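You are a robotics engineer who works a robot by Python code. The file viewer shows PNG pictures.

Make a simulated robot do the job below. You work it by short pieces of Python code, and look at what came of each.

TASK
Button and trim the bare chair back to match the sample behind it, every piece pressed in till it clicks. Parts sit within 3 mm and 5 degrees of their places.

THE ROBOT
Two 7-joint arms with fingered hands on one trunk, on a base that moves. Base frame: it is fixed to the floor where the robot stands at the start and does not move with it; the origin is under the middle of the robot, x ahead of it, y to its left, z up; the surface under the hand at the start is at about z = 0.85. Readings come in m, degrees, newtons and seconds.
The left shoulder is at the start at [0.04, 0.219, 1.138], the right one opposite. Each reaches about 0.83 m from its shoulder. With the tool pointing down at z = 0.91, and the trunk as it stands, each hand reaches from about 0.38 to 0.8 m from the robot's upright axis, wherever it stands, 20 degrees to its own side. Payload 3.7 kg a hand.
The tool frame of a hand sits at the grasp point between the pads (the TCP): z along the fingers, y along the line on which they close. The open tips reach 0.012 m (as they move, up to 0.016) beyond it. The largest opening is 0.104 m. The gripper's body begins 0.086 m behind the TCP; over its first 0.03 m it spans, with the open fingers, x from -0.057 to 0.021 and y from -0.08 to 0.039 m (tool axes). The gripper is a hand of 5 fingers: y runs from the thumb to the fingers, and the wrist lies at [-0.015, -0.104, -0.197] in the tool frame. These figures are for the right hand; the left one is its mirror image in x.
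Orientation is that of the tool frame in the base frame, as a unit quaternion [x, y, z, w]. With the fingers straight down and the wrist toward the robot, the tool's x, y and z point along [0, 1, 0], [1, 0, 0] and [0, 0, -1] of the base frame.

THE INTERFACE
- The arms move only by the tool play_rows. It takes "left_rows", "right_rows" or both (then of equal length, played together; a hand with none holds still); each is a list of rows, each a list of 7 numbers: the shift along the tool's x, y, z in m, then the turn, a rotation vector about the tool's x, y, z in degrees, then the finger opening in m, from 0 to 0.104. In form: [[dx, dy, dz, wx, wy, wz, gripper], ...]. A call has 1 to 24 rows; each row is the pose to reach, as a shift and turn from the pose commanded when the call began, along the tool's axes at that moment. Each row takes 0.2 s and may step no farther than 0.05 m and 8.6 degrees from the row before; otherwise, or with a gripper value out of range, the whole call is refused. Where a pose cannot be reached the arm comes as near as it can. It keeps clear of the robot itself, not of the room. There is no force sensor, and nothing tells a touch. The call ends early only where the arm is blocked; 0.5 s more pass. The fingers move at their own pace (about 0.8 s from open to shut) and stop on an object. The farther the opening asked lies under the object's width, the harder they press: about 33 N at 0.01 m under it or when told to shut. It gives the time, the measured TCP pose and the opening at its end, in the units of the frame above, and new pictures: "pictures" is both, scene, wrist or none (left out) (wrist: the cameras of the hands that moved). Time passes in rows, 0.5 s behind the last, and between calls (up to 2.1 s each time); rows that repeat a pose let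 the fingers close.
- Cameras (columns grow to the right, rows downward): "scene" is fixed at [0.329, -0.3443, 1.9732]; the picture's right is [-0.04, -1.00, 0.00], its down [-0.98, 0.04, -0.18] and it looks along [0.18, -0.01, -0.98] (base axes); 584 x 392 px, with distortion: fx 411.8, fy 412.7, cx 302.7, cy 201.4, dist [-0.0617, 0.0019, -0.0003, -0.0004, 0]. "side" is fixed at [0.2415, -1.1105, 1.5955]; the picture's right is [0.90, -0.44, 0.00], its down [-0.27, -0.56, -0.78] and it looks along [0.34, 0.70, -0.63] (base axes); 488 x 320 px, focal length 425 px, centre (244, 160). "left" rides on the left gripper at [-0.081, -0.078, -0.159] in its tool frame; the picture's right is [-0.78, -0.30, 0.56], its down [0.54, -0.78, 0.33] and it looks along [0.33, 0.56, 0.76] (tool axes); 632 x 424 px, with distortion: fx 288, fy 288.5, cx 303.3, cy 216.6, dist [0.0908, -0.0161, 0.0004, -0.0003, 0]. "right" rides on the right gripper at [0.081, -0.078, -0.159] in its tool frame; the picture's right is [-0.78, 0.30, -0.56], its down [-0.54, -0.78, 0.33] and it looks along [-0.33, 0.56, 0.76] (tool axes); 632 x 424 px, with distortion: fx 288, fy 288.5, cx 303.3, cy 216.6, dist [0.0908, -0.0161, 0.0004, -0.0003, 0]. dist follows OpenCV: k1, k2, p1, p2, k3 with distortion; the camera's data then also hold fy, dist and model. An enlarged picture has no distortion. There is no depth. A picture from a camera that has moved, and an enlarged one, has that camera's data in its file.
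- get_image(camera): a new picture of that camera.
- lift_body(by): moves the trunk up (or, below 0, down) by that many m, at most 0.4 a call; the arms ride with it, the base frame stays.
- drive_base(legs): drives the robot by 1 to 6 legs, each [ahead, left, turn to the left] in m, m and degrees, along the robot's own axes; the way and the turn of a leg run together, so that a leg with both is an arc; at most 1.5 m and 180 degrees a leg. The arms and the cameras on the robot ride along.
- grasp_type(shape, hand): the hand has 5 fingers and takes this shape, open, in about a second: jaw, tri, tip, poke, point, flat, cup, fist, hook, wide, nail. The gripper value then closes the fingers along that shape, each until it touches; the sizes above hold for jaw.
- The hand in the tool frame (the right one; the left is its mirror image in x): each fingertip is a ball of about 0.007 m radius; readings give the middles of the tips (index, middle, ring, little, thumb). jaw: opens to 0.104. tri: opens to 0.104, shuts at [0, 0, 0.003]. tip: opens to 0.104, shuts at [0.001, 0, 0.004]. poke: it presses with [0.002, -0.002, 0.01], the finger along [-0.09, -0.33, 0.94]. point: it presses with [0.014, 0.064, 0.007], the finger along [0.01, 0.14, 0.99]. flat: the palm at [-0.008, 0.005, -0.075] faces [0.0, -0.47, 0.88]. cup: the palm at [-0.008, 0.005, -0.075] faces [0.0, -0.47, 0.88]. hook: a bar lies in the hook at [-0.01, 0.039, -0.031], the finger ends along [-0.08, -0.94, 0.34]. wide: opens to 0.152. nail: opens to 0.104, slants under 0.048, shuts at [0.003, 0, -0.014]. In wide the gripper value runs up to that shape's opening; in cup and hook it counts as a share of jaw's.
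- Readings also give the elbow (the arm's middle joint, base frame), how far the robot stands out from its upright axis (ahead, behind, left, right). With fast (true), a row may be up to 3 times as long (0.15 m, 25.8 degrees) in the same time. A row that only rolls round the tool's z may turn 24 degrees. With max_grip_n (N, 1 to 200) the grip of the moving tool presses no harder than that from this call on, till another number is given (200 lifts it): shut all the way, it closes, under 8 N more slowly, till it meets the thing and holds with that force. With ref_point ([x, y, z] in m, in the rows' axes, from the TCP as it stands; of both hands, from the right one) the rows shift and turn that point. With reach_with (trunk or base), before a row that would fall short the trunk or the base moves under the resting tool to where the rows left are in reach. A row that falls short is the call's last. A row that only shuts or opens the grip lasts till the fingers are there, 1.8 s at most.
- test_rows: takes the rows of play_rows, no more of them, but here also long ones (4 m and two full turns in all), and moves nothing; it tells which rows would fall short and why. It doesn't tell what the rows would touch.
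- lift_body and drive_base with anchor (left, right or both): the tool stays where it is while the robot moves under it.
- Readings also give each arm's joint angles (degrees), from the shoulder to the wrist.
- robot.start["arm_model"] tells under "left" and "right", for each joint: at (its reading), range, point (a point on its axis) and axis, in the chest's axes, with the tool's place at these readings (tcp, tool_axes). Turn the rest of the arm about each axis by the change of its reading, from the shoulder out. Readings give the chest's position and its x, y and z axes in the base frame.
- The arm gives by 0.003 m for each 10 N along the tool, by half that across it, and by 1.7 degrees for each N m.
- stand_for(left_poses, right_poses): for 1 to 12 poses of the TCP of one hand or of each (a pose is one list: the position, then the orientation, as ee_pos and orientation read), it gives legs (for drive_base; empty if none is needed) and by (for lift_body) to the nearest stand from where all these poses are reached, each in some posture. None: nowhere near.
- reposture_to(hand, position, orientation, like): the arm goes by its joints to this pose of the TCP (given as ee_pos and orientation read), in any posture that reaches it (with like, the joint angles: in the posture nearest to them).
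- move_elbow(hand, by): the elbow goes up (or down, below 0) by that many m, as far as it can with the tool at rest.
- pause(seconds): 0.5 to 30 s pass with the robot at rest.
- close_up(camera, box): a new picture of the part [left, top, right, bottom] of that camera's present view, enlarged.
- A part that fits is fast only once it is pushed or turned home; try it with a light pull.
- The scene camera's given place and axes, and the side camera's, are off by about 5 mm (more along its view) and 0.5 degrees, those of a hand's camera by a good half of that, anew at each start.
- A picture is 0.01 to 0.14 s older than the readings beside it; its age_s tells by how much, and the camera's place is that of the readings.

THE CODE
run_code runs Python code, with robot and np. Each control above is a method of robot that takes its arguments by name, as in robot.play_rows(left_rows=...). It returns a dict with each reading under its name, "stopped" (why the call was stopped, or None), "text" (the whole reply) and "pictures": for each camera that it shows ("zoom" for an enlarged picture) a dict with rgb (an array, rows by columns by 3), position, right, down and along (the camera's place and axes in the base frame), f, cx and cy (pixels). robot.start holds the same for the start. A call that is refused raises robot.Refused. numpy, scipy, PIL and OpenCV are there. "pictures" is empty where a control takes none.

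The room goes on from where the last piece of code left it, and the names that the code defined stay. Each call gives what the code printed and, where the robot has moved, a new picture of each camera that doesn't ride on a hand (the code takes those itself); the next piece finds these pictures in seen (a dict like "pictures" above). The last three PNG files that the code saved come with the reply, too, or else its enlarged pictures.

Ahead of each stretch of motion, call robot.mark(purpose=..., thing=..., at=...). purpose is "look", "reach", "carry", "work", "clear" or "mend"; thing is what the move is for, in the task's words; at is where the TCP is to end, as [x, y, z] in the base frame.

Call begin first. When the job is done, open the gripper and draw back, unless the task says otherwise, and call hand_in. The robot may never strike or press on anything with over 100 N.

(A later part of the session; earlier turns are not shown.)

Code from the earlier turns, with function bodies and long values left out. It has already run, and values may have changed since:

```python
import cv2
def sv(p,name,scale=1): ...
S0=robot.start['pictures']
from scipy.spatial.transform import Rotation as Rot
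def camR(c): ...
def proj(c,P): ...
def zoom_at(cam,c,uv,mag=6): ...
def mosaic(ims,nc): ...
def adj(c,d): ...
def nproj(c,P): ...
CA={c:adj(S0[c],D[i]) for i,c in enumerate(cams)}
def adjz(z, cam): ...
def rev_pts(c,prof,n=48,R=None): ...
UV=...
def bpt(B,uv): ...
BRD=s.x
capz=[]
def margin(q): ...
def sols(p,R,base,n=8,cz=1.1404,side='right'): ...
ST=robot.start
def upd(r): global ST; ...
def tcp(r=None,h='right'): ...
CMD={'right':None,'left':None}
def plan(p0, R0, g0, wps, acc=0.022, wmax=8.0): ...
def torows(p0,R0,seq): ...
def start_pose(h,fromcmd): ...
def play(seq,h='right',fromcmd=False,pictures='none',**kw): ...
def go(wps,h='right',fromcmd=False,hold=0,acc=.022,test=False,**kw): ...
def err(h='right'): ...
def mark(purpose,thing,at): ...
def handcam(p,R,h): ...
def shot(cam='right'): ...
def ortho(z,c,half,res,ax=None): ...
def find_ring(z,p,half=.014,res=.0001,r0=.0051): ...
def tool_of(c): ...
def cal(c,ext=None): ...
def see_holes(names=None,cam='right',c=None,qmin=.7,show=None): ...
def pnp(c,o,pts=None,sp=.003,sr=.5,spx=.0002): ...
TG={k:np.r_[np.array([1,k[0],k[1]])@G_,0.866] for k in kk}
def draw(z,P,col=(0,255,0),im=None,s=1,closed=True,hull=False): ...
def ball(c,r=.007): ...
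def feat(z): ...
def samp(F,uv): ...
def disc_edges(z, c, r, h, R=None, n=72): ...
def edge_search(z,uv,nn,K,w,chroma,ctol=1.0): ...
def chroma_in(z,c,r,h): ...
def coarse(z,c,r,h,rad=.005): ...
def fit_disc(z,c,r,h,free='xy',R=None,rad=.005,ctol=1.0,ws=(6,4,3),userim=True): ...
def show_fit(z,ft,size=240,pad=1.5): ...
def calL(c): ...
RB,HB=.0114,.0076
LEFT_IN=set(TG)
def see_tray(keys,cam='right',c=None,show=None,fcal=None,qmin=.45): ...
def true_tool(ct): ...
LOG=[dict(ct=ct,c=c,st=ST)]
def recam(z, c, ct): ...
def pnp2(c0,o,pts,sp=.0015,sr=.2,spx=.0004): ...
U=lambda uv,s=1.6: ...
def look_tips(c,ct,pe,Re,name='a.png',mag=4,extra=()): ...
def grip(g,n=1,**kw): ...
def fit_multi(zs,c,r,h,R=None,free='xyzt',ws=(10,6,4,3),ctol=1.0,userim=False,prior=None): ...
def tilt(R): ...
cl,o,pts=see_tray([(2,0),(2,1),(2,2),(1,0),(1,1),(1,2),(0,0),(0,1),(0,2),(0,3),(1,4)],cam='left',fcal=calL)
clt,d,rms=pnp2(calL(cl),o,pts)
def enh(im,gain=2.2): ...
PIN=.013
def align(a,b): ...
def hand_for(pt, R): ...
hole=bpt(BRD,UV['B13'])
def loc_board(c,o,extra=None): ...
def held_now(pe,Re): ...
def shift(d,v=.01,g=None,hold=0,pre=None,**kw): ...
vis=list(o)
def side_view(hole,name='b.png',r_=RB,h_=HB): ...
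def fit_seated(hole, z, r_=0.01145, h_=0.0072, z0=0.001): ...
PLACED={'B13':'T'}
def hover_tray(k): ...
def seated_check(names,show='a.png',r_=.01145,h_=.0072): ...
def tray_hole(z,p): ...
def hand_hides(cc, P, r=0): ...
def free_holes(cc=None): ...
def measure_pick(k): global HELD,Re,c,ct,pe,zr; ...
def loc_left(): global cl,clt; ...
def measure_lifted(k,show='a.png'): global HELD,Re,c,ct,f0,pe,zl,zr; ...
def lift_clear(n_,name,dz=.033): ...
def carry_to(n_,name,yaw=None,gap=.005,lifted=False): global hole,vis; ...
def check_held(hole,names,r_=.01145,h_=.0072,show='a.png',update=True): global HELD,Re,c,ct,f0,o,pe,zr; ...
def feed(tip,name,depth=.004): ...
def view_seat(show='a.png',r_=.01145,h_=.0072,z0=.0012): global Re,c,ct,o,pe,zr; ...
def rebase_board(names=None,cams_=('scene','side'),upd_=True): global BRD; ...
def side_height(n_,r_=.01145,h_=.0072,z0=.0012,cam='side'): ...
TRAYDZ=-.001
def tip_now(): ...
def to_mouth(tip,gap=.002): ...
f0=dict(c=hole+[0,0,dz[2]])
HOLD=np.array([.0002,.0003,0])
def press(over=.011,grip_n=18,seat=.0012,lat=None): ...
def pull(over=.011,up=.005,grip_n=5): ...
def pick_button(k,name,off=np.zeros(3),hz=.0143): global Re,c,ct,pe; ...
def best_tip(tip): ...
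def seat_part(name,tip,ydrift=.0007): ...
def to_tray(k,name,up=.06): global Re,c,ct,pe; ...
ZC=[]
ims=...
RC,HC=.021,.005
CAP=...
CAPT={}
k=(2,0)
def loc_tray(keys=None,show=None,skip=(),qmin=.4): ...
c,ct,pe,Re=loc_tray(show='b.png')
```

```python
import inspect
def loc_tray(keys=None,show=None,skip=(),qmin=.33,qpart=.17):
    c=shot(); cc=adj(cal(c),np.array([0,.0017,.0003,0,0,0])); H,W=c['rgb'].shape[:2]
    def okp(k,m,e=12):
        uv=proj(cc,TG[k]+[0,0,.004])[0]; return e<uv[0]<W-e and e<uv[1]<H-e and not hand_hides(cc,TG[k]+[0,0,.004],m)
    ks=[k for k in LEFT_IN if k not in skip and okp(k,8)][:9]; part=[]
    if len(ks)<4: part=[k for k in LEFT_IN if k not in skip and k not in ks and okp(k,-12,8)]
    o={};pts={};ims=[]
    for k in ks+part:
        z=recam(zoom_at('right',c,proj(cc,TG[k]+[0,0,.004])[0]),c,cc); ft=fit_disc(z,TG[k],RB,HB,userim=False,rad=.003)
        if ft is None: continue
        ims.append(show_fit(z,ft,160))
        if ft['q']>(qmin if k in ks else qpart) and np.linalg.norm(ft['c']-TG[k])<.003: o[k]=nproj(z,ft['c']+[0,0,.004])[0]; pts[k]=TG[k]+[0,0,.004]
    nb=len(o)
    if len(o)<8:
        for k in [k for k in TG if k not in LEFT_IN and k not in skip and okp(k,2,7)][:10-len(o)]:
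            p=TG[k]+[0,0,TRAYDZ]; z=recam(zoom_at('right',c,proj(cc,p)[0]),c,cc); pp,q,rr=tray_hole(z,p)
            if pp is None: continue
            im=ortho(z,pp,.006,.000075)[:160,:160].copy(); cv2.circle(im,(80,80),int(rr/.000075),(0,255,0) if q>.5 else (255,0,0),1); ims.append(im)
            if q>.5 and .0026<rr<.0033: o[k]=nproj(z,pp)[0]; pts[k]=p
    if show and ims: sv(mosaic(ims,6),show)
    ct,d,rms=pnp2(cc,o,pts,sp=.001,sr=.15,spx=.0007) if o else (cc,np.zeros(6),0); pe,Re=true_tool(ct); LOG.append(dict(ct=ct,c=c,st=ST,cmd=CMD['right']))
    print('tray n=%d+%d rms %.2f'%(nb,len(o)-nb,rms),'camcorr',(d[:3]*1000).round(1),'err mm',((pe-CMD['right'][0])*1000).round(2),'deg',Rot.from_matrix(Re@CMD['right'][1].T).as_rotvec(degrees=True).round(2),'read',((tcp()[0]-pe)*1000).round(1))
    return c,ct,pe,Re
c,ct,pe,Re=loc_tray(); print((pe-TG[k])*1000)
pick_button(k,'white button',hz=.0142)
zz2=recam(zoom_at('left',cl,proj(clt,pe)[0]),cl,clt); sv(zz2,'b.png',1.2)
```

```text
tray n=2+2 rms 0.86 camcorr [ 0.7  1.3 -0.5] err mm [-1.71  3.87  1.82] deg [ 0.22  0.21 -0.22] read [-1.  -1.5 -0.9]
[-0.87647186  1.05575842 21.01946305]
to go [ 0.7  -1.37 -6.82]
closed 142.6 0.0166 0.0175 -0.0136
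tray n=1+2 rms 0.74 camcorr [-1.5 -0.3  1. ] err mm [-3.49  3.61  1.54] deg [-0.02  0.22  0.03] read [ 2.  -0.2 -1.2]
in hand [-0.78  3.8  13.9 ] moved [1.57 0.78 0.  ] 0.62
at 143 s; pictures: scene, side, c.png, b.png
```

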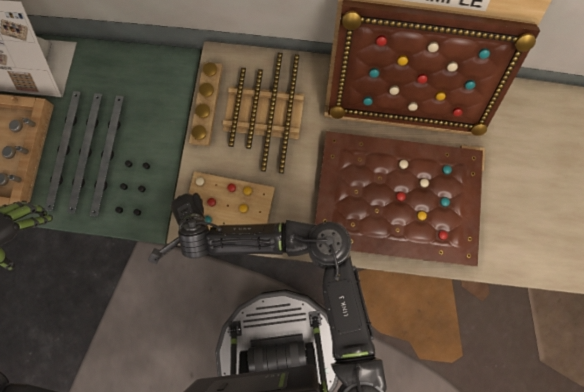

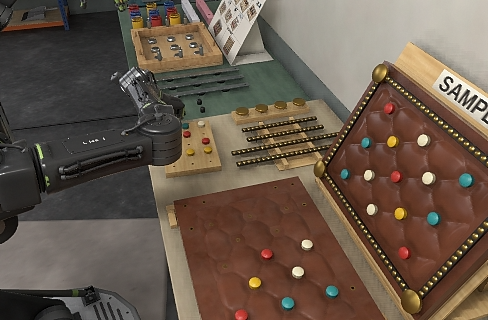

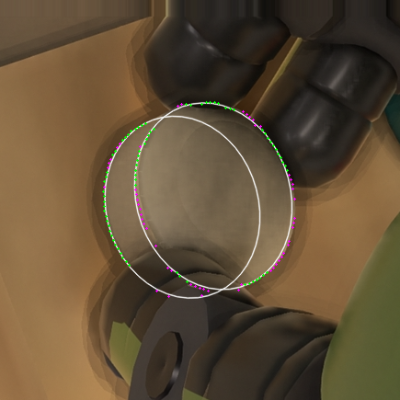

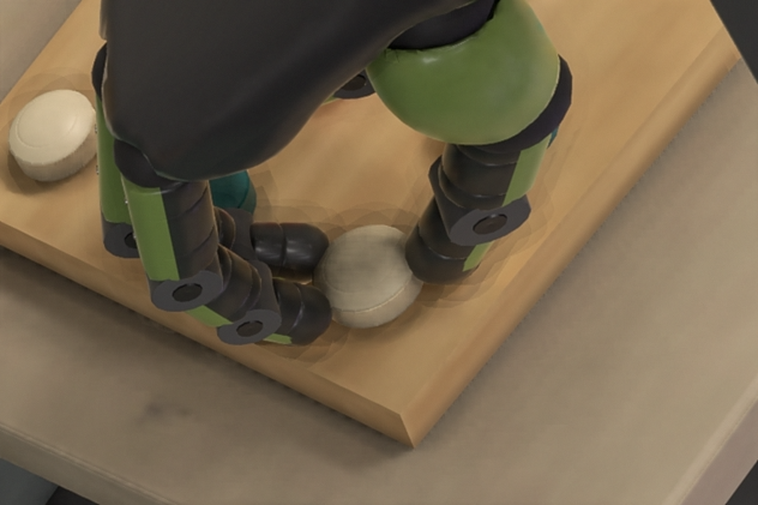

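```python
mark('mend','white button',TG[k]+[0,0,.015])
p,R=CMD['right']; e=TG[k]-Re@HOLD-pe; e[:2]*=.7; e[2]=.0012; print(e)
r=play([(p+e*.3,R,.031),(p+e,R,.032),(p+e,R,.032)],fromcmd=True)
c,ct,pe,Re=loc_tray(skip=[k]); zr=recam(zoom_at('right',c,proj(ct,TG[k]+[0,0,.004])[0]),c,ct); f=fit_disc(zr,TG[k],RB,HB,userim=False); print((Re.T@(f['c']-pe)*1000).round(2),(f['c']-TG[k])*1000,f['q'])
r=play([(p+e,R,0.)]*2,fromcmd=True,max_grip_n=11); print(r['right_fingertips']); measure_pick(k)
zz2=recam(zoom_at('left',cl,proj(clt,pe)[0]),cl,clt); sv(zz2,'b.png',1.2)
```

```text
[ 1.34545376e-03 -6.87552054e-06  1.20000000e-03]
tray n=1+2 rms 0.72 camcorr [-0.5  0.9  1.5] err mm [-1.73  2.61  1.6 ] deg [ 0.05  0.26 -0.02] read [ 1.1 -0.5 -0.9]
[ 1.58  1.12 15.18] [1.18420562 0.62009716 0.        ] 0.45918367346938777
[[0.0091, 0.0159, 0.004], [-0.0081, 0.0131, 0.0048], [-0.0241, -0.0069, -0.0586], [-0.0354, -0.0081, -0.0653], [-0.0004, -0.0164, 0.0024]]
tray n=1+2 rms 0.79 camcorr [-0.6  1.   1.4] err mm [-2.08  2.78  1.7 ] deg [0.06 0.24 0.01] read [ 1.  -0.7 -0.8]
in hand [ 1.29  1.34 15.28] moved [1.16 0.65 0.  ] 0.73
at 145 s; pictures: scene, side, c.png, b.png
```

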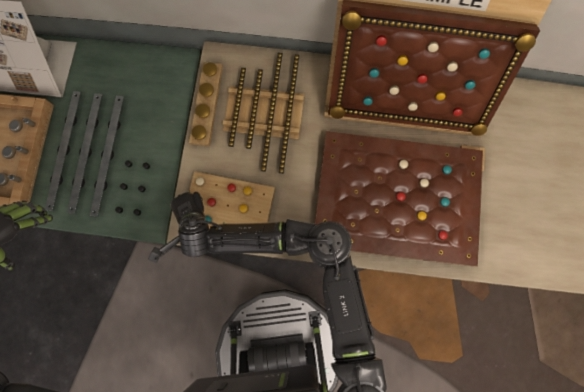

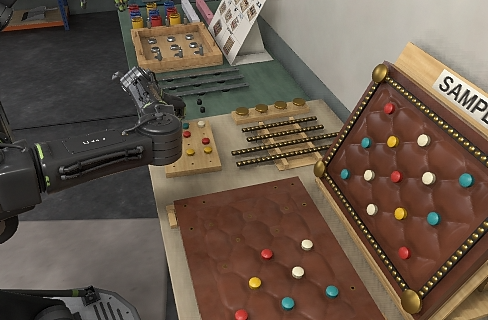

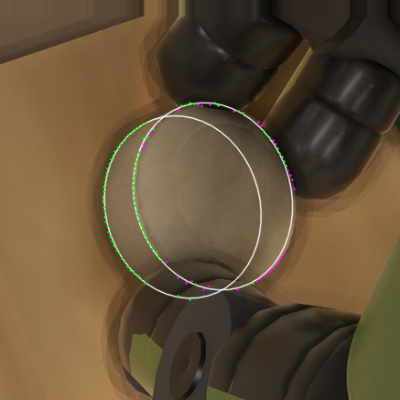

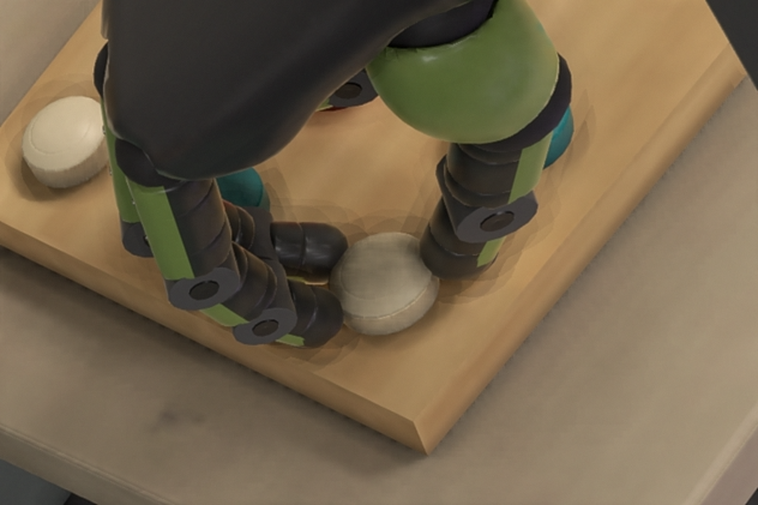

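```python
ERRB=np.array([.002,.001,.0012])
carry_to('B52','white button',gap=.005)
tip=check_held(hole,vis,update=False); print('by earlier hold',((tip_now()-hole)*1000).round(2))
if f0['q']>.5 and np.linalg.norm(tip-tip_now())<.0012: ok=seat_part('white button',tip,ydrift=.0005)
```

```text
over B52 150.3 0.0152 [78.9, 97.7, -83.2, 116.6, 92.9, -49.0, -5.4]
['CFL', 'CNL', 'FL', 'NL', 'LF', 'LN', 'B11', 'B21', 'B31', 'B41', 'B51', 'B52']
loc n=11 rms 0.11 camcorr [0.7 0.6 2.8] err mm [ 3.64 -1.3  -0.1 ] deg [0.09 0.21 0.02]
moved in hand [ 0.07 -0.06  0.  ] tilt [0.77 0.72] rms 0.62 q 0.85 tip-hole [ 1.47 -2.51  3.71] base-hole [ 1.65 -2.34 16.71]
by earlier hold [ 1.59 -2.27  3.71]
mouth 150.9
loc n=11 rms 0.17 camcorr [-0.6  1.1  1.2] err mm [ 3.29 -0.03 -0.14] deg [0.08 0.18 0.06]
moved in hand [ 0.04 -0.08  0.  ] tilt [0.81 0.78] rms 0.6 q 0.86 tip-hole [-0.41  0.66  1.96] base-hole [-0.23  0.84 14.96]
fed 152.0
loc n=11 rms 0.25 camcorr [-0.5  1.8  2.5] err mm [2.44 0.4  0.67] deg [0.07 0.18 0.06]
moved in hand [ 0.12 -0.08  0.  ] tilt [0.48 1.  ] rms 0.6 q 0.85 tip-hole [-0.76  0.08 -4.19] base-hole [-0.65  0.31  8.81]
lag 0.8 mm, shift in hand 0.1
pressed 153.5
loc n=10 rms 0.25 camcorr [0.1 1.3 1.9] err mm [ 2.83  0.52 10.23] deg [ 0.03 -0.41 -0.07]
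seat [-0.02 -0.05  1.32] q 0.79 tcp over hole [-0.2 -1.6 15. ] width 0.0139
pulled 155.0
loc n=11 rms 0.23 camcorr [-0.4 -0.3  0.8] err mm [2.8  0.41 0.58] deg [0.03 0.12 0.08]
seat [0.   0.01 1.25] q 0.68 tcp over hole [-0.2 -1.7 22.4] width 0.0138
OK
at 155 s; pictures: scene, side, c.png, a.png, b.png
```

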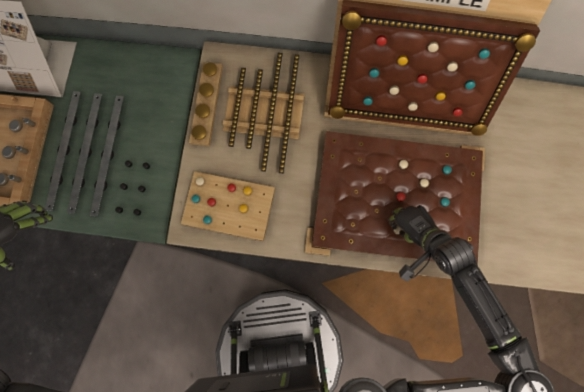

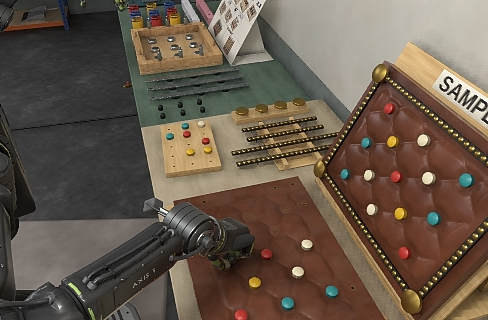

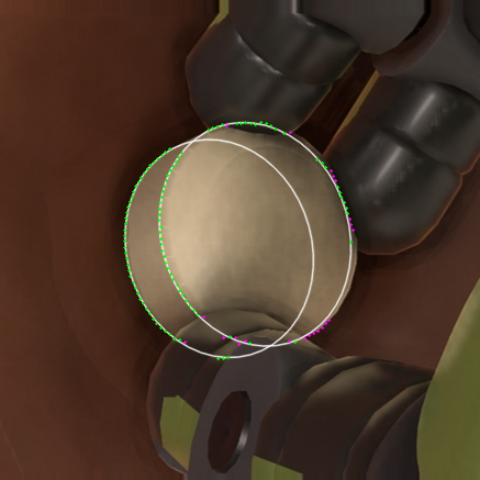

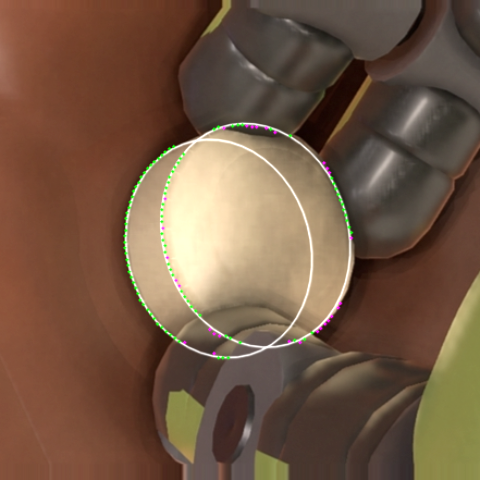

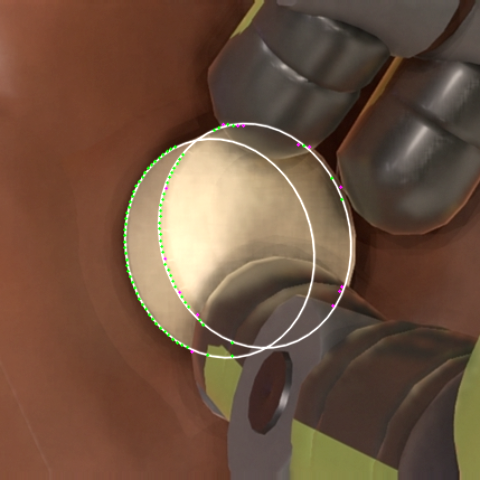

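```python
PLACED['B52']='W'; name_prev='white button'
i0=[i for i,L in enumerate(LOG) if abs(L['st']['time_s']-77.7)<.06][0]
def err_model(p,since=None):
    X=[];Y=[]
    for L in LOG[(i0 if since is None else since):]:
        if L.get('cmd') is None: continue
        e=true_tool(L['ct'])[0]-L['cmd'][0]
        if -.001<e[2]<.0035: X.append(L['cmd'][0][:2]); Y.append(e)
    X=np.array(X)-p[:2]; Y=np.array(Y); w=np.exp(-np.sum(X**2,1)/2/.25**2)*np.linspace(.5,1,len(X))
    A=np.c_[np.ones(len(X)),X]; return np.linalg.solve(A.T@(A*w[:,None])+np.diag([0,.002,.002]),A.T@(Y*w[:,None]))[0]
for nm,p in [('00',TG[0,0]),('13',TG[1,3]),('B41',bpt(BRD,UV['B41'])),('B11',bpt(BRD,UV['B11']))]: print(nm,(err_model(p)*1000).round(1))
k=(0,0); ERRT=err_model(TG[k])-[0,0,.0005]; f=to_tray(k,'white button')
if np.linalg.norm(f['c']-TG[k])<.0007 and f['q']>.33: pick_button(k,'white button',hz=.0145)
```

```text
00 [-1.5  2.6  0.8]
13 [-1.   2.4  1.2]
B41 [2.1 1.3 1. ]
B11 [1.2 4.  1.7]
at tray 160.1 0.035 [82.9, 0.0, -89.2, 63.8, 56.7, -60.7, 48.4]
tray n=3+1 rms 0.45 camcorr [0.3 0.  0.4] err mm [-1.92  2.67 -0.07] deg [0.06 0.15 0.21] read [-0.7 -0.4 -1.1]
target seen at [-0.07  0.14  0.  ] 0.49
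to go [ 0.44 -0.1  -4.62]
closed 162.2 0.0126 0.0133 -0.0172
tray n=3+2 rms 0.85 camcorr [-1.1 -0.7 -0.3] err mm [-2.48  2.4   0.63] deg [0.05 0.32 0.17] read [ 0.3 -0.9 -1. ]
in hand [-0.09  0.17 15.2 ] moved [-0.71 -0.55  0.  ] 0.74
at 162 s; pictures: scene, side, a.png, c.png
```

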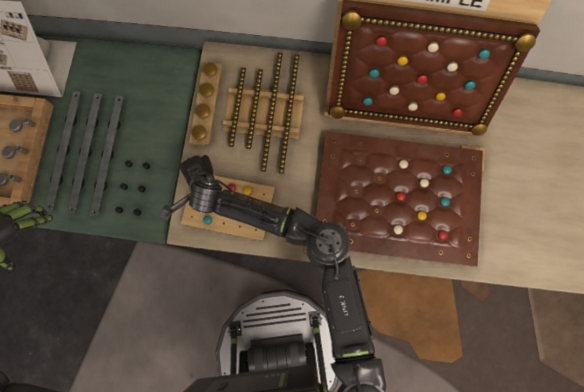

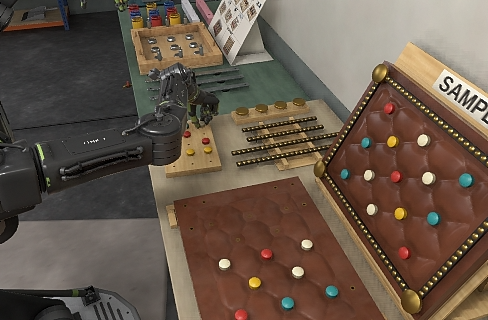

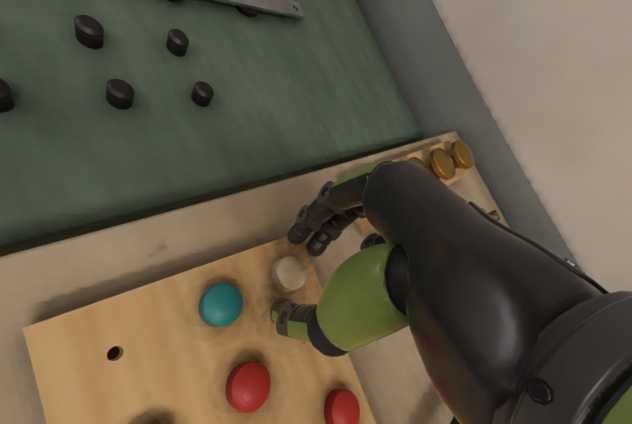

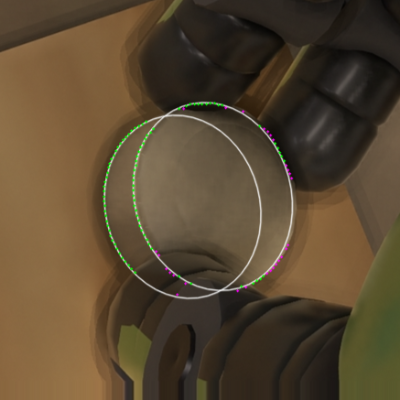

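```python
def place_button(n_,name):
    global ERRB,tip,ok
    ERRB=err_model(bpt(BRD,UV[n_]))-[0,.0005,.0003]
    carry_to(n_,name,gap=.005)
    tip=check_held(hole,vis,update=False); print('by earlier hold',((tip_now()-hole)*1000).round(2)); ok=False
    if f0['q']>.5 and np.linalg.norm(tip-tip_now())<.0013: ok=seat_part(name,tip,ydrift=.0005)
place_button('B41','white button')
```

```text
over B41 166.7 0.0139 [78.9, 84.0, -81.1, 113.1, 83.8, -51.8, 7.5]
['CFL', 'CNL', 'NL', 'LF', 'LN', 'B31', 'B41', 'B51']
loc n=7 rms 0.25 camcorr [-0.9  0.9  2.2] err mm [2.13 2.08 1.67] deg [0.11 0.25 0.11]
moved in hand [-0.28 -0.17  0.  ] tilt [-1.27 -1.46] rms 0.58 q 0.78 tip-hole [-0.05  1.51  5.99] base-hole [-0.34  1.18 18.98]
by earlier hold [-0.04  1.37  5.98]
mouth 167.6
loc n=7 rms 0.27 camcorr [0.5 1.6 1.8] err mm [1.68 1.86 1.72] deg [0.06 0.24 0.11]
moved in hand [-0.41 -0.1   0.  ] tilt [-1.57 -1.26] rms 0.55 q 0.76 tip-hole [-0.51 -0.65  2.05] base-hole [-0.87 -0.94 15.05]
fed 168.7
loc n=7 rms 0.22 camcorr [-0.   0.7  2.3] err mm [1.72 1.95 1.12] deg [0.05 0.21 0.09]
moved in hand [-0.45 -0.03  0.  ] tilt [-1.56 -1.56] rms 0.54 q 0.76 tip-hole [-0.01  0.1  -5.59] base-hole [-0.37 -0.25  7.4 ]
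lag -0.6 mm, shift in hand 0.1
pressed 170.2
loc n=7 rms 0.31 camcorr [-1.3  1.2  2.5] err mm [ 1.61  3.06 12.02] deg [ 0.04 -0.1   0.08]
seat [-0.05 -0.14  1.3 ] q 0.59 tcp over hole [-0.   1.1 16.3] width 0.0117
pulled 171.7
loc n=7 rms 0.26 camcorr [-0.3  1.   2.1] err mm [ 1.93  2.22 -2.85] deg [0.05 0.35 0.14]
seat [-0.06 -0.19  1.25] q 0.62 tcp over hole [ 0.3  0.3 18.4] width 0.0128
CHECK
at 172 s; pictures: scene, side, c.png, a.png, b.png
```

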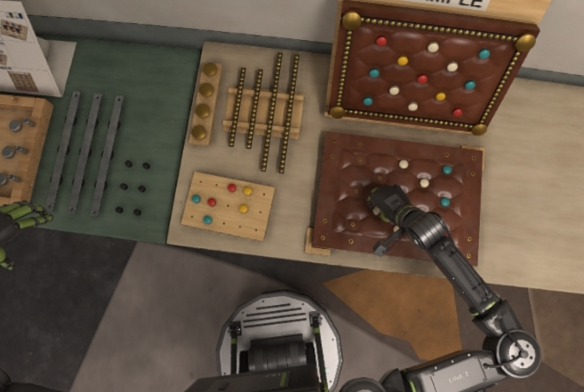

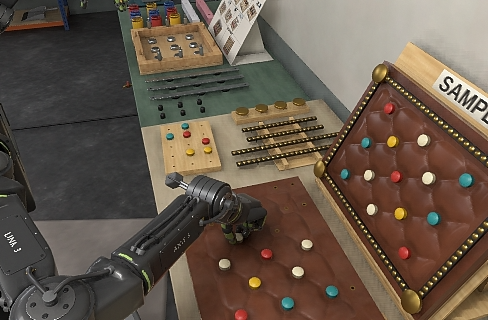

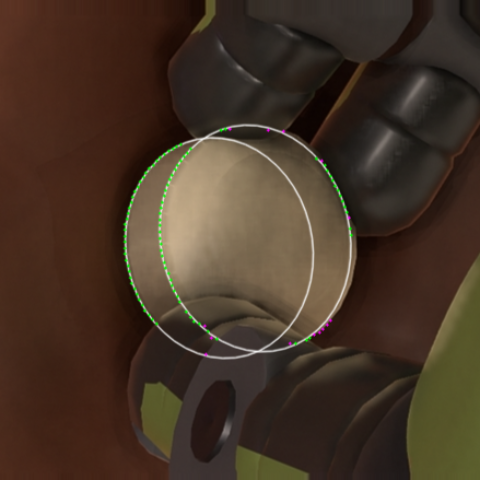

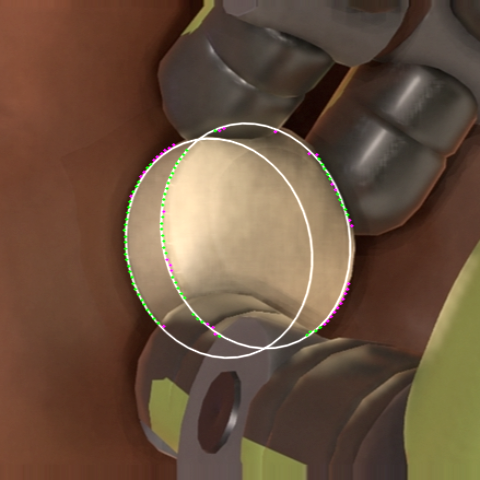

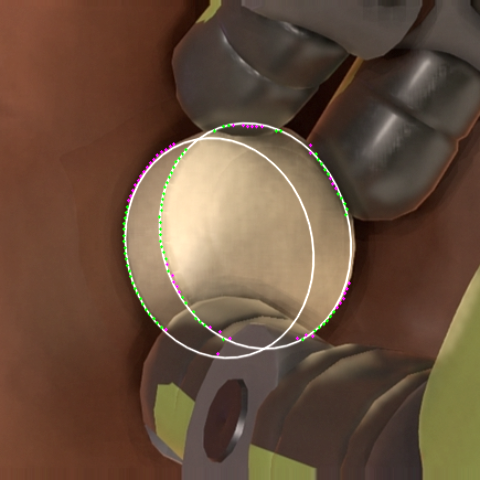

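```python
PLACED['B41']='W'; name_prev='white button'
def fetch(k,name,hz=.0145):
    global ERRT,f
    ERRT=err_model(TG[k])-[0,0,.0005]; f=to_tray(k,name)
    if np.linalg.norm(f['c']-TG[k])<.0007 and f['q']>.33: pick_button(k,name,hz=hz); return True
    return False
fetch((1,3),'yellow button')
```

```text
at tray 175.9 0.0376 [81.5, 25.9, -89.0, 103.7, 50.3, -68.8, 61.0]
tray n=3+7 rms 0.38 camcorr [-0.1  0.1 -0.4] err mm [-0.02  1.09 -1.04] deg [-0.01  0.25  0.18] read [ 0.8 -0.7  0.6]
target seen at [0.16 0.02 0.  ] 0.73
to go [-1.01  1.33 -3.34]
closed 178.1 0.0133 0.0123 -0.0169
tray n=3+7 rms 0.38 camcorr [-0.  -0.8 -0.5] err mm [-0.51  0.69  0.67] deg [0.03 0.27 0.19] read [ 1.6 -1.  -0.7]
in hand [ 0.08  0.39 16.21] moved [-0.23 -0.72  0.  ] 0.57
at 178 s; pictures: scene, side, a.png, c.png
```

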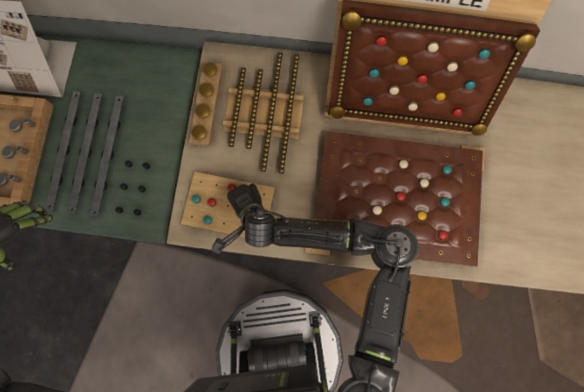

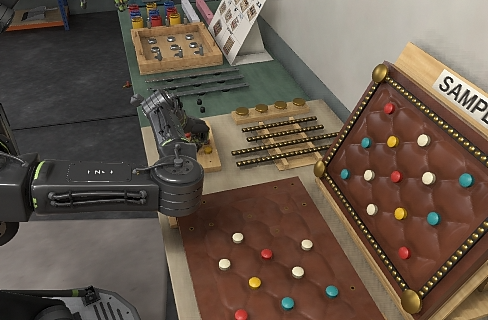

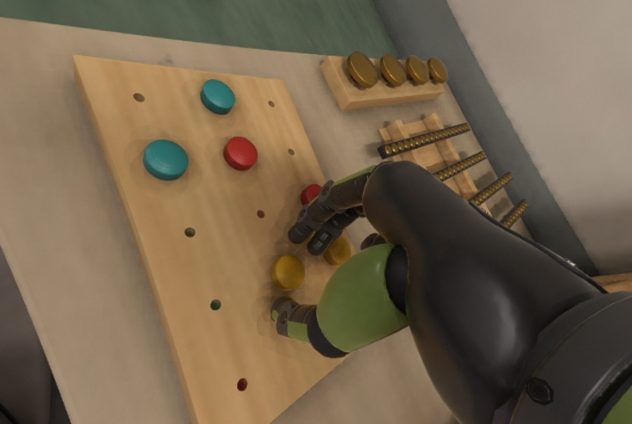

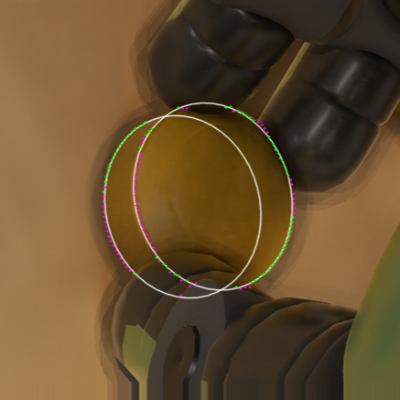

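```python
k=(1,3); mark('mend','yellow button',TG[k]+[0,0,.015])
p,R=CMD['right']; e=np.array([0,0,-.0015])
r=play([(p,R,.030),(p+e,R,.031)],fromcmd=True)
r=play([(p+e,R,0.)]*2,fromcmd=True,max_grip_n=11); print(r['right_fingertips']); measure_pick(k)
def pick_button(k,name,off=np.zeros(3),hz=.0149):
    global c,ct,pe,Re
    tgt=TG[k]+off+[0,0,hz]-Re@HOLD; p,R=CMD['right']; e=tgt-pe
    ez=(pe-p)[2]; e[2]=tgt[2]-(.3*(ez+.0006)+.7*.0008)-p[2]
    print('to go',(e*1000).round(2))
    if np.linalg.norm(e[:2])>.005: raise RuntimeError('off')
    e[:2]*=.8
    r=play([(p+e*[.8,.8,.5],R,.033),(p+e,R,.030)],fromcmd=True)
    r=play([(p+e,R,0.)]*2,fromcmd=True,max_grip_n=11)
    print('closed',r['time_s'],r['right_fingertips'][0][1],r['right_fingertips'][1][1],r['right_fingertips'][4][1]); measure_pick(k)
```

```text
[[0.0092, 0.0138, 0.0036], [-0.0096, 0.0124, 0.0029], [-0.0246, -0.0065, -0.0577], [-0.0361, -0.0065, -0.0645], [0.0, -0.0159, 0.003]]
tray n=3+7 rms 0.38 camcorr [-0.2 -0.8  0.1] err mm [-0.5   0.89  0.58] deg [0.04 0.19 0.18] read [ 1.  -0.6 -1. ]
in hand [-0.13  1.24 14.63] moved [ 0.67 -0.3   0.  ] 0.91
at 181 s; pictures: scene, side, c.png
```

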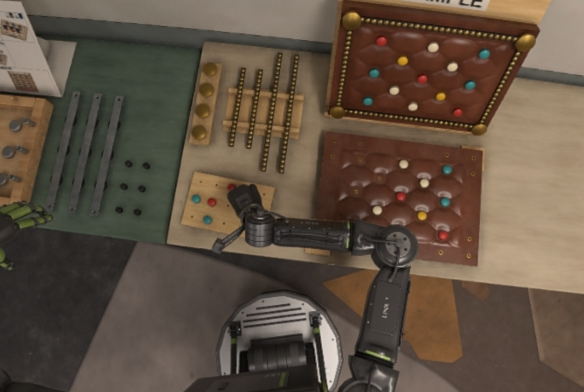

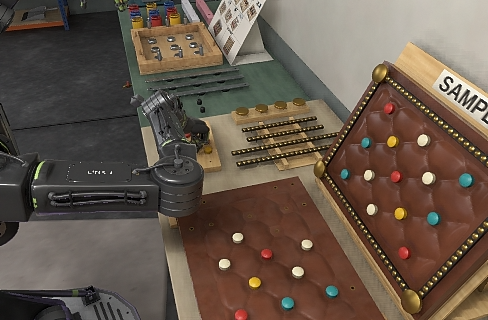

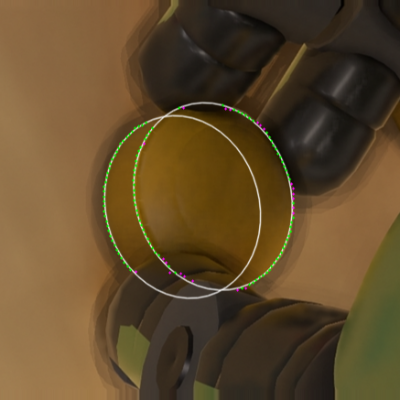

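```python
place_button('B21','yellow button')
```

```text
over B21 184.6 0.0143 [79.4, 70.5, -79.8, 90.4, 89.3, -53.5, -4.4]
['CFL', 'FL', 'LF', 'B11', 'B21', 'B31']
loc n=5 rms 0.09 camcorr [-0.1  0.9  2.5] err mm [ 3.97  1.98 -0.07] deg [0.07 0.25 0.08]
moved in hand [-0.15 -0.43  0.01] tilt [2.85 2.07] rms 0.67 q 0.48 tip-hole [ 1.27 -1.34  3.78] base-hole [ 1.91 -0.87 16.76]
by earlier hold [ 2.04 -0.43  3.75]
at 185 s; pictures: scene, side, a.png
```

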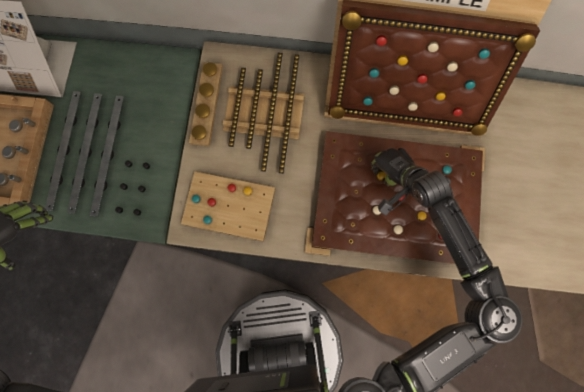

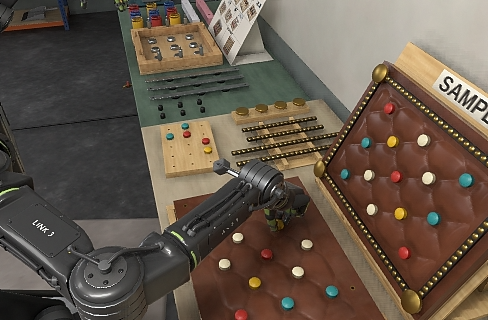

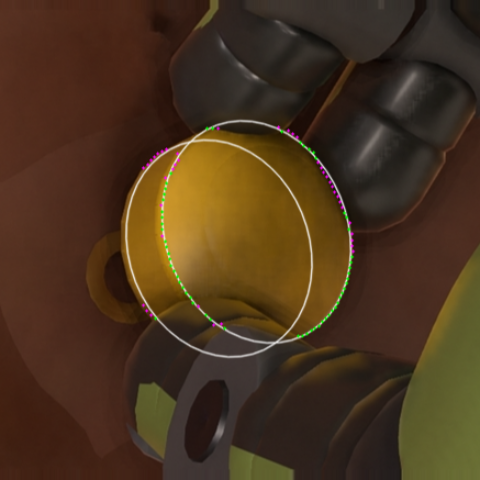

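```python
hb,Rb=held_now(pe,Re); ims=[]
for free,h_ in (('xy',.0077),('xyt',.0077)):
    f1=fit_multi([zr],hb,.01145,h_,R=Rb,free=free,userim=False,ws=(10,6,4,3),ctol=1.5)[0]; t=f1['c']-f1['R'][:,2]*PIN
    print(free,((f1['c']-hb)*1000).round(2),tilt(f1['R']),round(f1['q'],2),round(f1['rms'],2),((t-hole)*1000).round(2)); ims.append(enh(show_fit(zr,f1,520,1.5),1.4))
sv(mosaic(ims,2),'a.png')
```

```text
xy [-0.54 -0.1   0.  ] [ 0.07 -0.03] 0.49 0.63 [ 1.5  -0.53  3.75]
xyt [-0.22 -0.21  0.01] [-2.65  1.85] 0.6 0.66 [ 2.44 -1.07  3.78]
at 185 s; pictures: a.png
```

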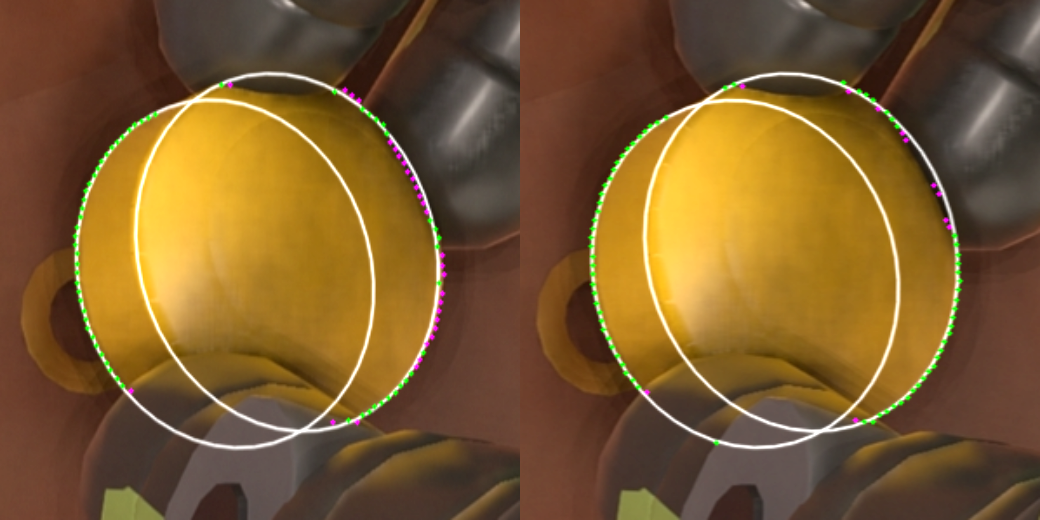

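```python
ok=seat_part('yellow button',tip+[.0003,.0001,0],ydrift=.0004)
```

```text
mouth 185.3
loc n=5 rms 0.16 camcorr [0.3 1.9 2.5] err mm [3.61 2.6  0.39] deg [0.08 0.18 0.15]
moved in hand [-0.51 -0.13  0.  ] tilt [0.05 0.74] rms 0.71 q 0.78 tip-hole [-0.54  0.44  2.44] base-hole [-0.53  0.61 15.44]
fed 186.4
loc n=5 rms 0.16 camcorr [0.8 1.7 2.2] err mm [ 2.94  2.32 -0.5 ] deg [0.05 0.2  0.09]
moved in hand [-0.54 -0.09  0.  ] tilt [ 0.92 -0.43] rms 0.66 q 0.72 tip-hole [-1.08 -0.29 -5.89] base-hole [-0.88 -0.39  7.11]
lag -0.9 mm, shift in hand 0.1
pressed 187.9
loc n=5 rms 0.23 camcorr [0.1 0.3 2.4] err mm [ 2.68  3.2  10.76] deg [ 0.02 -0.2   0.01]
seat [0.2  0.64 2.38] q 0.65 tcp over hole [-1.1  0.4 16.1] width 0.0145
pulled 189.5
loc n=5 rms 0.15 camcorr [0.6 2.  1. ] err mm [3.05 2.47 1.93] deg [ 0.1   0.14 -0.  ]
seat [0.01 0.02 1.31] q 0.66 tcp over hole [-0.7 -0.3 24.3] width 0.0141
OK
at 190 s; pictures: scene, side, c.png, a.png, b.png
```

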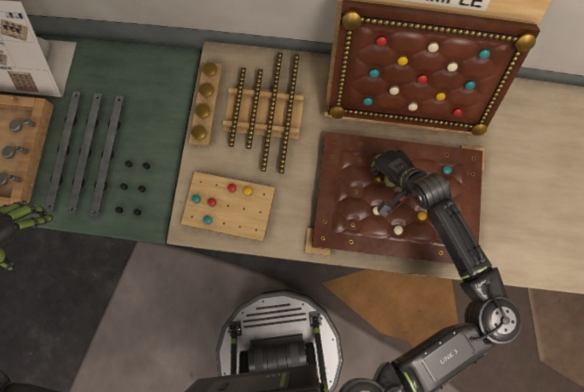

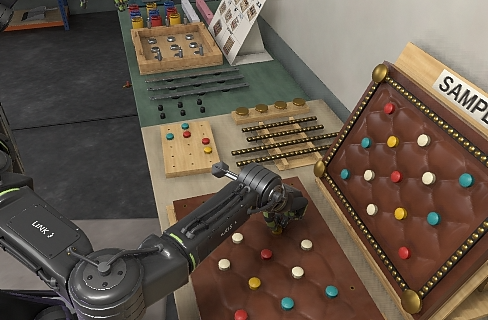

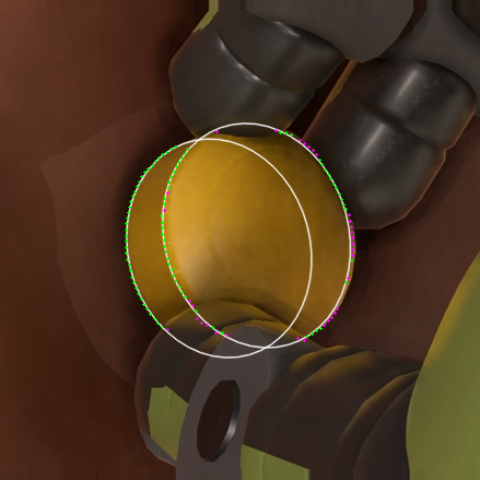

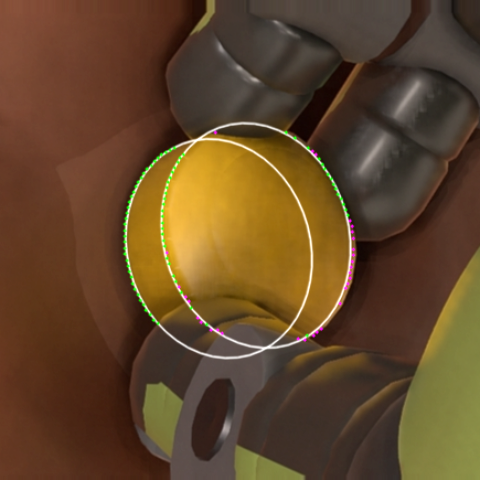

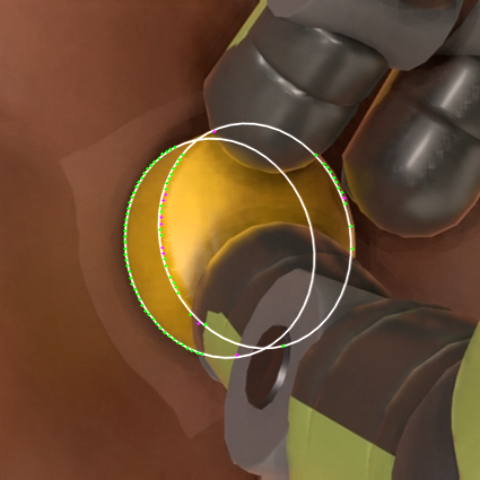

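```python
PLACED['B21']='Y'; name_prev='yellow button'
fetch((0,2),'red button',hz=.0149)
```

```text
at tray 193.9 0.0368 [83.1, 17.2, -89.2, 85.4, 55.2, -63.3, 52.4]
tray n=3+7 rms 0.57 camcorr [-1.1 -0.1  1.3] err mm [-0.31  2.99  0.72] deg [-0.01  0.27  0.15] read [ 1.1 -1.1 -0.1]
target seen at [-0.23 -0.11  0.  ] 0.72
to go [-0.76 -0.52 -5.32]
closed 195.8 0.0153 0.0128 -0.0184
tray n=3+7 rms 0.58 camcorr [-0.9 -0.5  0.6] err mm [0.56 2.32 1.32] deg [0.01 0.31 0.13] read [ 0.4 -0.8 -1.3]
in hand [ 0.91 -0.53 15.27] moved [-0.12 -0.32  0.  ] 1.12
at 196 s; pictures: scene, side, a.png, c.png
```

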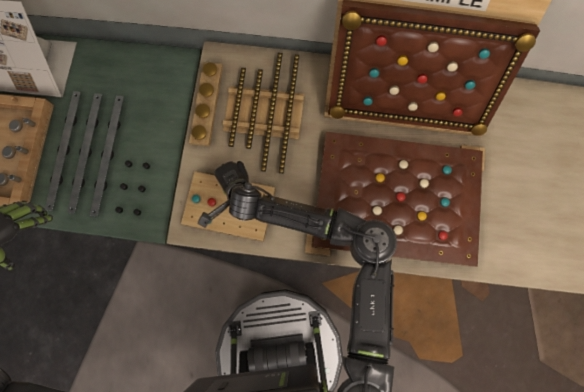

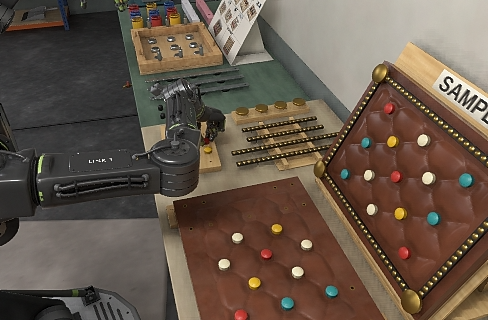

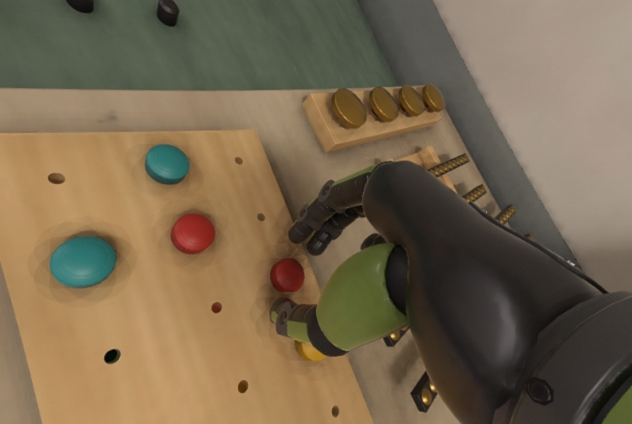

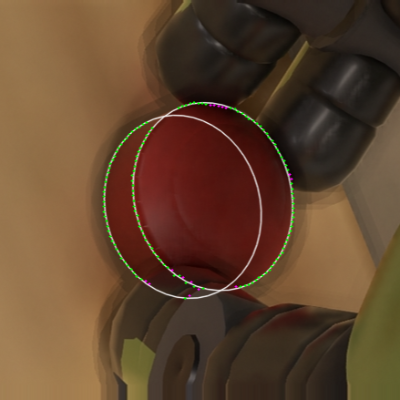

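```python
_see_holes=see_holes
def see_holes(names=None,cam='right',c=None,qmin=.62,show=None):
    c,o=_see_holes(names,cam,c,qmin,show)
    if len(o)<6:
        cc=cal(c); ct0=pnp2(cc,o,{k:bpt(BRD,UV[k]) for k in o},spx=.0003)[0] if len(o) else adj(cc,np.array([0,.001,.002,0,0,0]))
        for k in PLACED:
            if k[0]!='B' or len(o)>=8: continue
            p=bpt(BRD,UV[k])+[0,0,.00138]; q=(p-ct0['position'])@camR(ct0)
            if q[2]<.05 or np.hypot(q[0],q[1])/q[2]>1.2: continue
            uv=proj(ct0,p+[0,0,.004])[0]; m=.013*288/q[2]
            if not(m<uv[0]<632-m and m<uv[1]<424-m) or hand_hides(ct0,p+[0,0,.004],m*.6): continue
            z=recam(zoom_at('right',c,uv,6 if q[2]>.15 else 4),c,ct0); f=fit_multi([z],p,.01145,.0072,free='xy',userim=True,ws=(12,6,3))[0]
            if f['q']>.6 and np.linalg.norm(f['c']-p)<.0025: o[k]=nproj(z,f['c']-[0,0,.00138])[0]
    return c,o
place_button('B11','red button')
```

```text
over B11 199.7 0.0158 [80.9, 57.5, -79.3, 79.7, 85.9, -55.3, -1.7]
['CFL', 'LF', 'B11', 'B31']
loc n=4 rms 0.17 camcorr [ 0.7 -0.   2.5] err mm [3.97 1.79 0.61] deg [ 0.02  0.18 -0.02]
moved in hand [2.11 1.28 0.01] tilt [-1.85 -4.83] rms 0.74 q 0.71 tip-hole [4.43 1.09 4.82] base-hole [ 4.010e+00 -1.000e-02  1.777e+01]
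by earlier hold [ 1.92 -1.29  4.76]
at 200 s; pictures: scene, side, a.png
```

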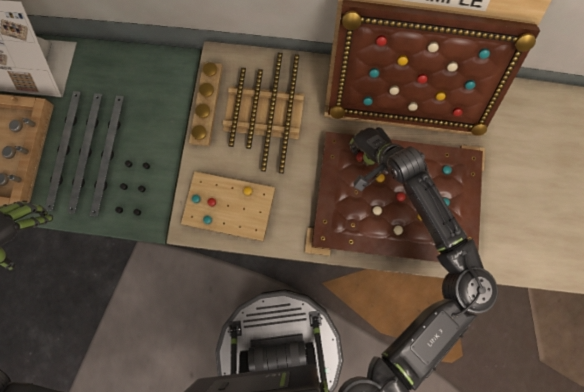

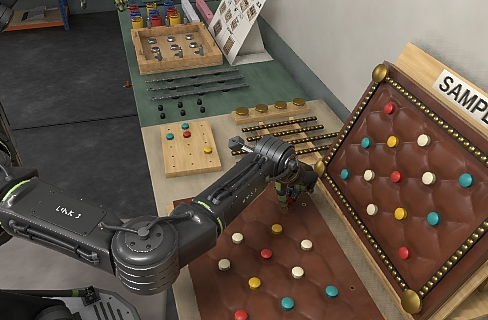

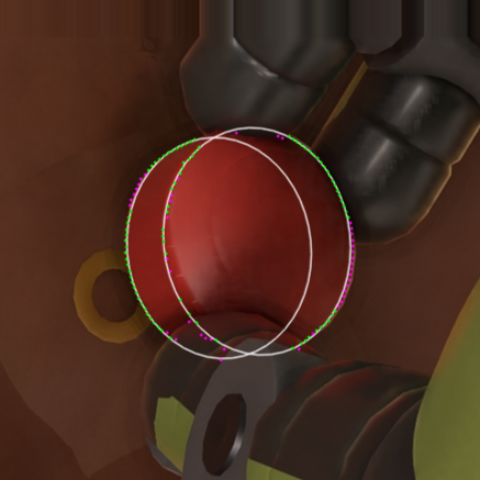

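```python
dat=rebase_board(['CFR','RF','FR','CNR','RN','NR','CNL','LN','LF','CFL','NL'])
c,o=see_holes(names=vis); ct,pe,Re=loc_board(c,o); hole=bpt(BRD,UV['B11'])
hb,Rb=held_now(pe,Re); zr=recam(zoom_at('right',c,proj(ct,hb)[0]),c,ct)
ims=[]
for ur,h_ in ((True,.0072),(False,.0077)):
    f1=fit_multi([zr],hb+[.0021,.0013,0],.01145,h_,R=f0['R'],free='xyt',userim=ur,ws=(8,4,3))[0]; t=f1['c']-f1['R'][:,2]*PIN
    print(((f1['c']-hb)*1000).round(2),tilt(f1['R']),round(f1['q'],2),round(f1['rms'],2),((t-hole)*1000).round(2)); ims.append(enh(show_fit(zr,f1,520,1.5),1.5))
    if ur: f0=f1
sv(mosaic(ims,2),'a.png')
zs_=adjz(zoom_at('side',S0['side'],proj(CA['side'],hb)[0]),'side')
im=cv2.resize(enh(zs_['rgb'],1.6),None,fx=5,fy=5,interpolation=cv2.INTER_CUBIC)
for r_,h_ in ((.0023,-PIN),(.01145,0)): im=draw(zs_,rev_pts(f0['c'],[(r_,h_)],R=f0['R']),im=im,s=5)
im=draw(zs_,rev_pts(hole,[(.0051,0)]),im=im,s=5)
uv=(proj(zs_,f0['c'])[0]*5).astype(int); sv(im[uv[1]-300:uv[1]+350,uv[0]-400:uv[0]+400],'b.png')
```

```text
board n 9 shift from start mm [-1.97  0.06] deg -0.089 rms mm 0.17
loc n=4 rms 0.16 camcorr [-0.2  0.   2.6] err mm [3.11 2.11 0.65] deg [0.02 0.2  0.13]
[2.15 1.29 0.  ] [-2.78 -5.27] 0.67 0.74 [4.68 1.2  4.87]
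[ 1.84  1.11 -0.02] [1.29 0.81] 0.72 0.51 [ 3.44 -0.36  4.78]
at 200 s; pictures: a.png, b.png
```

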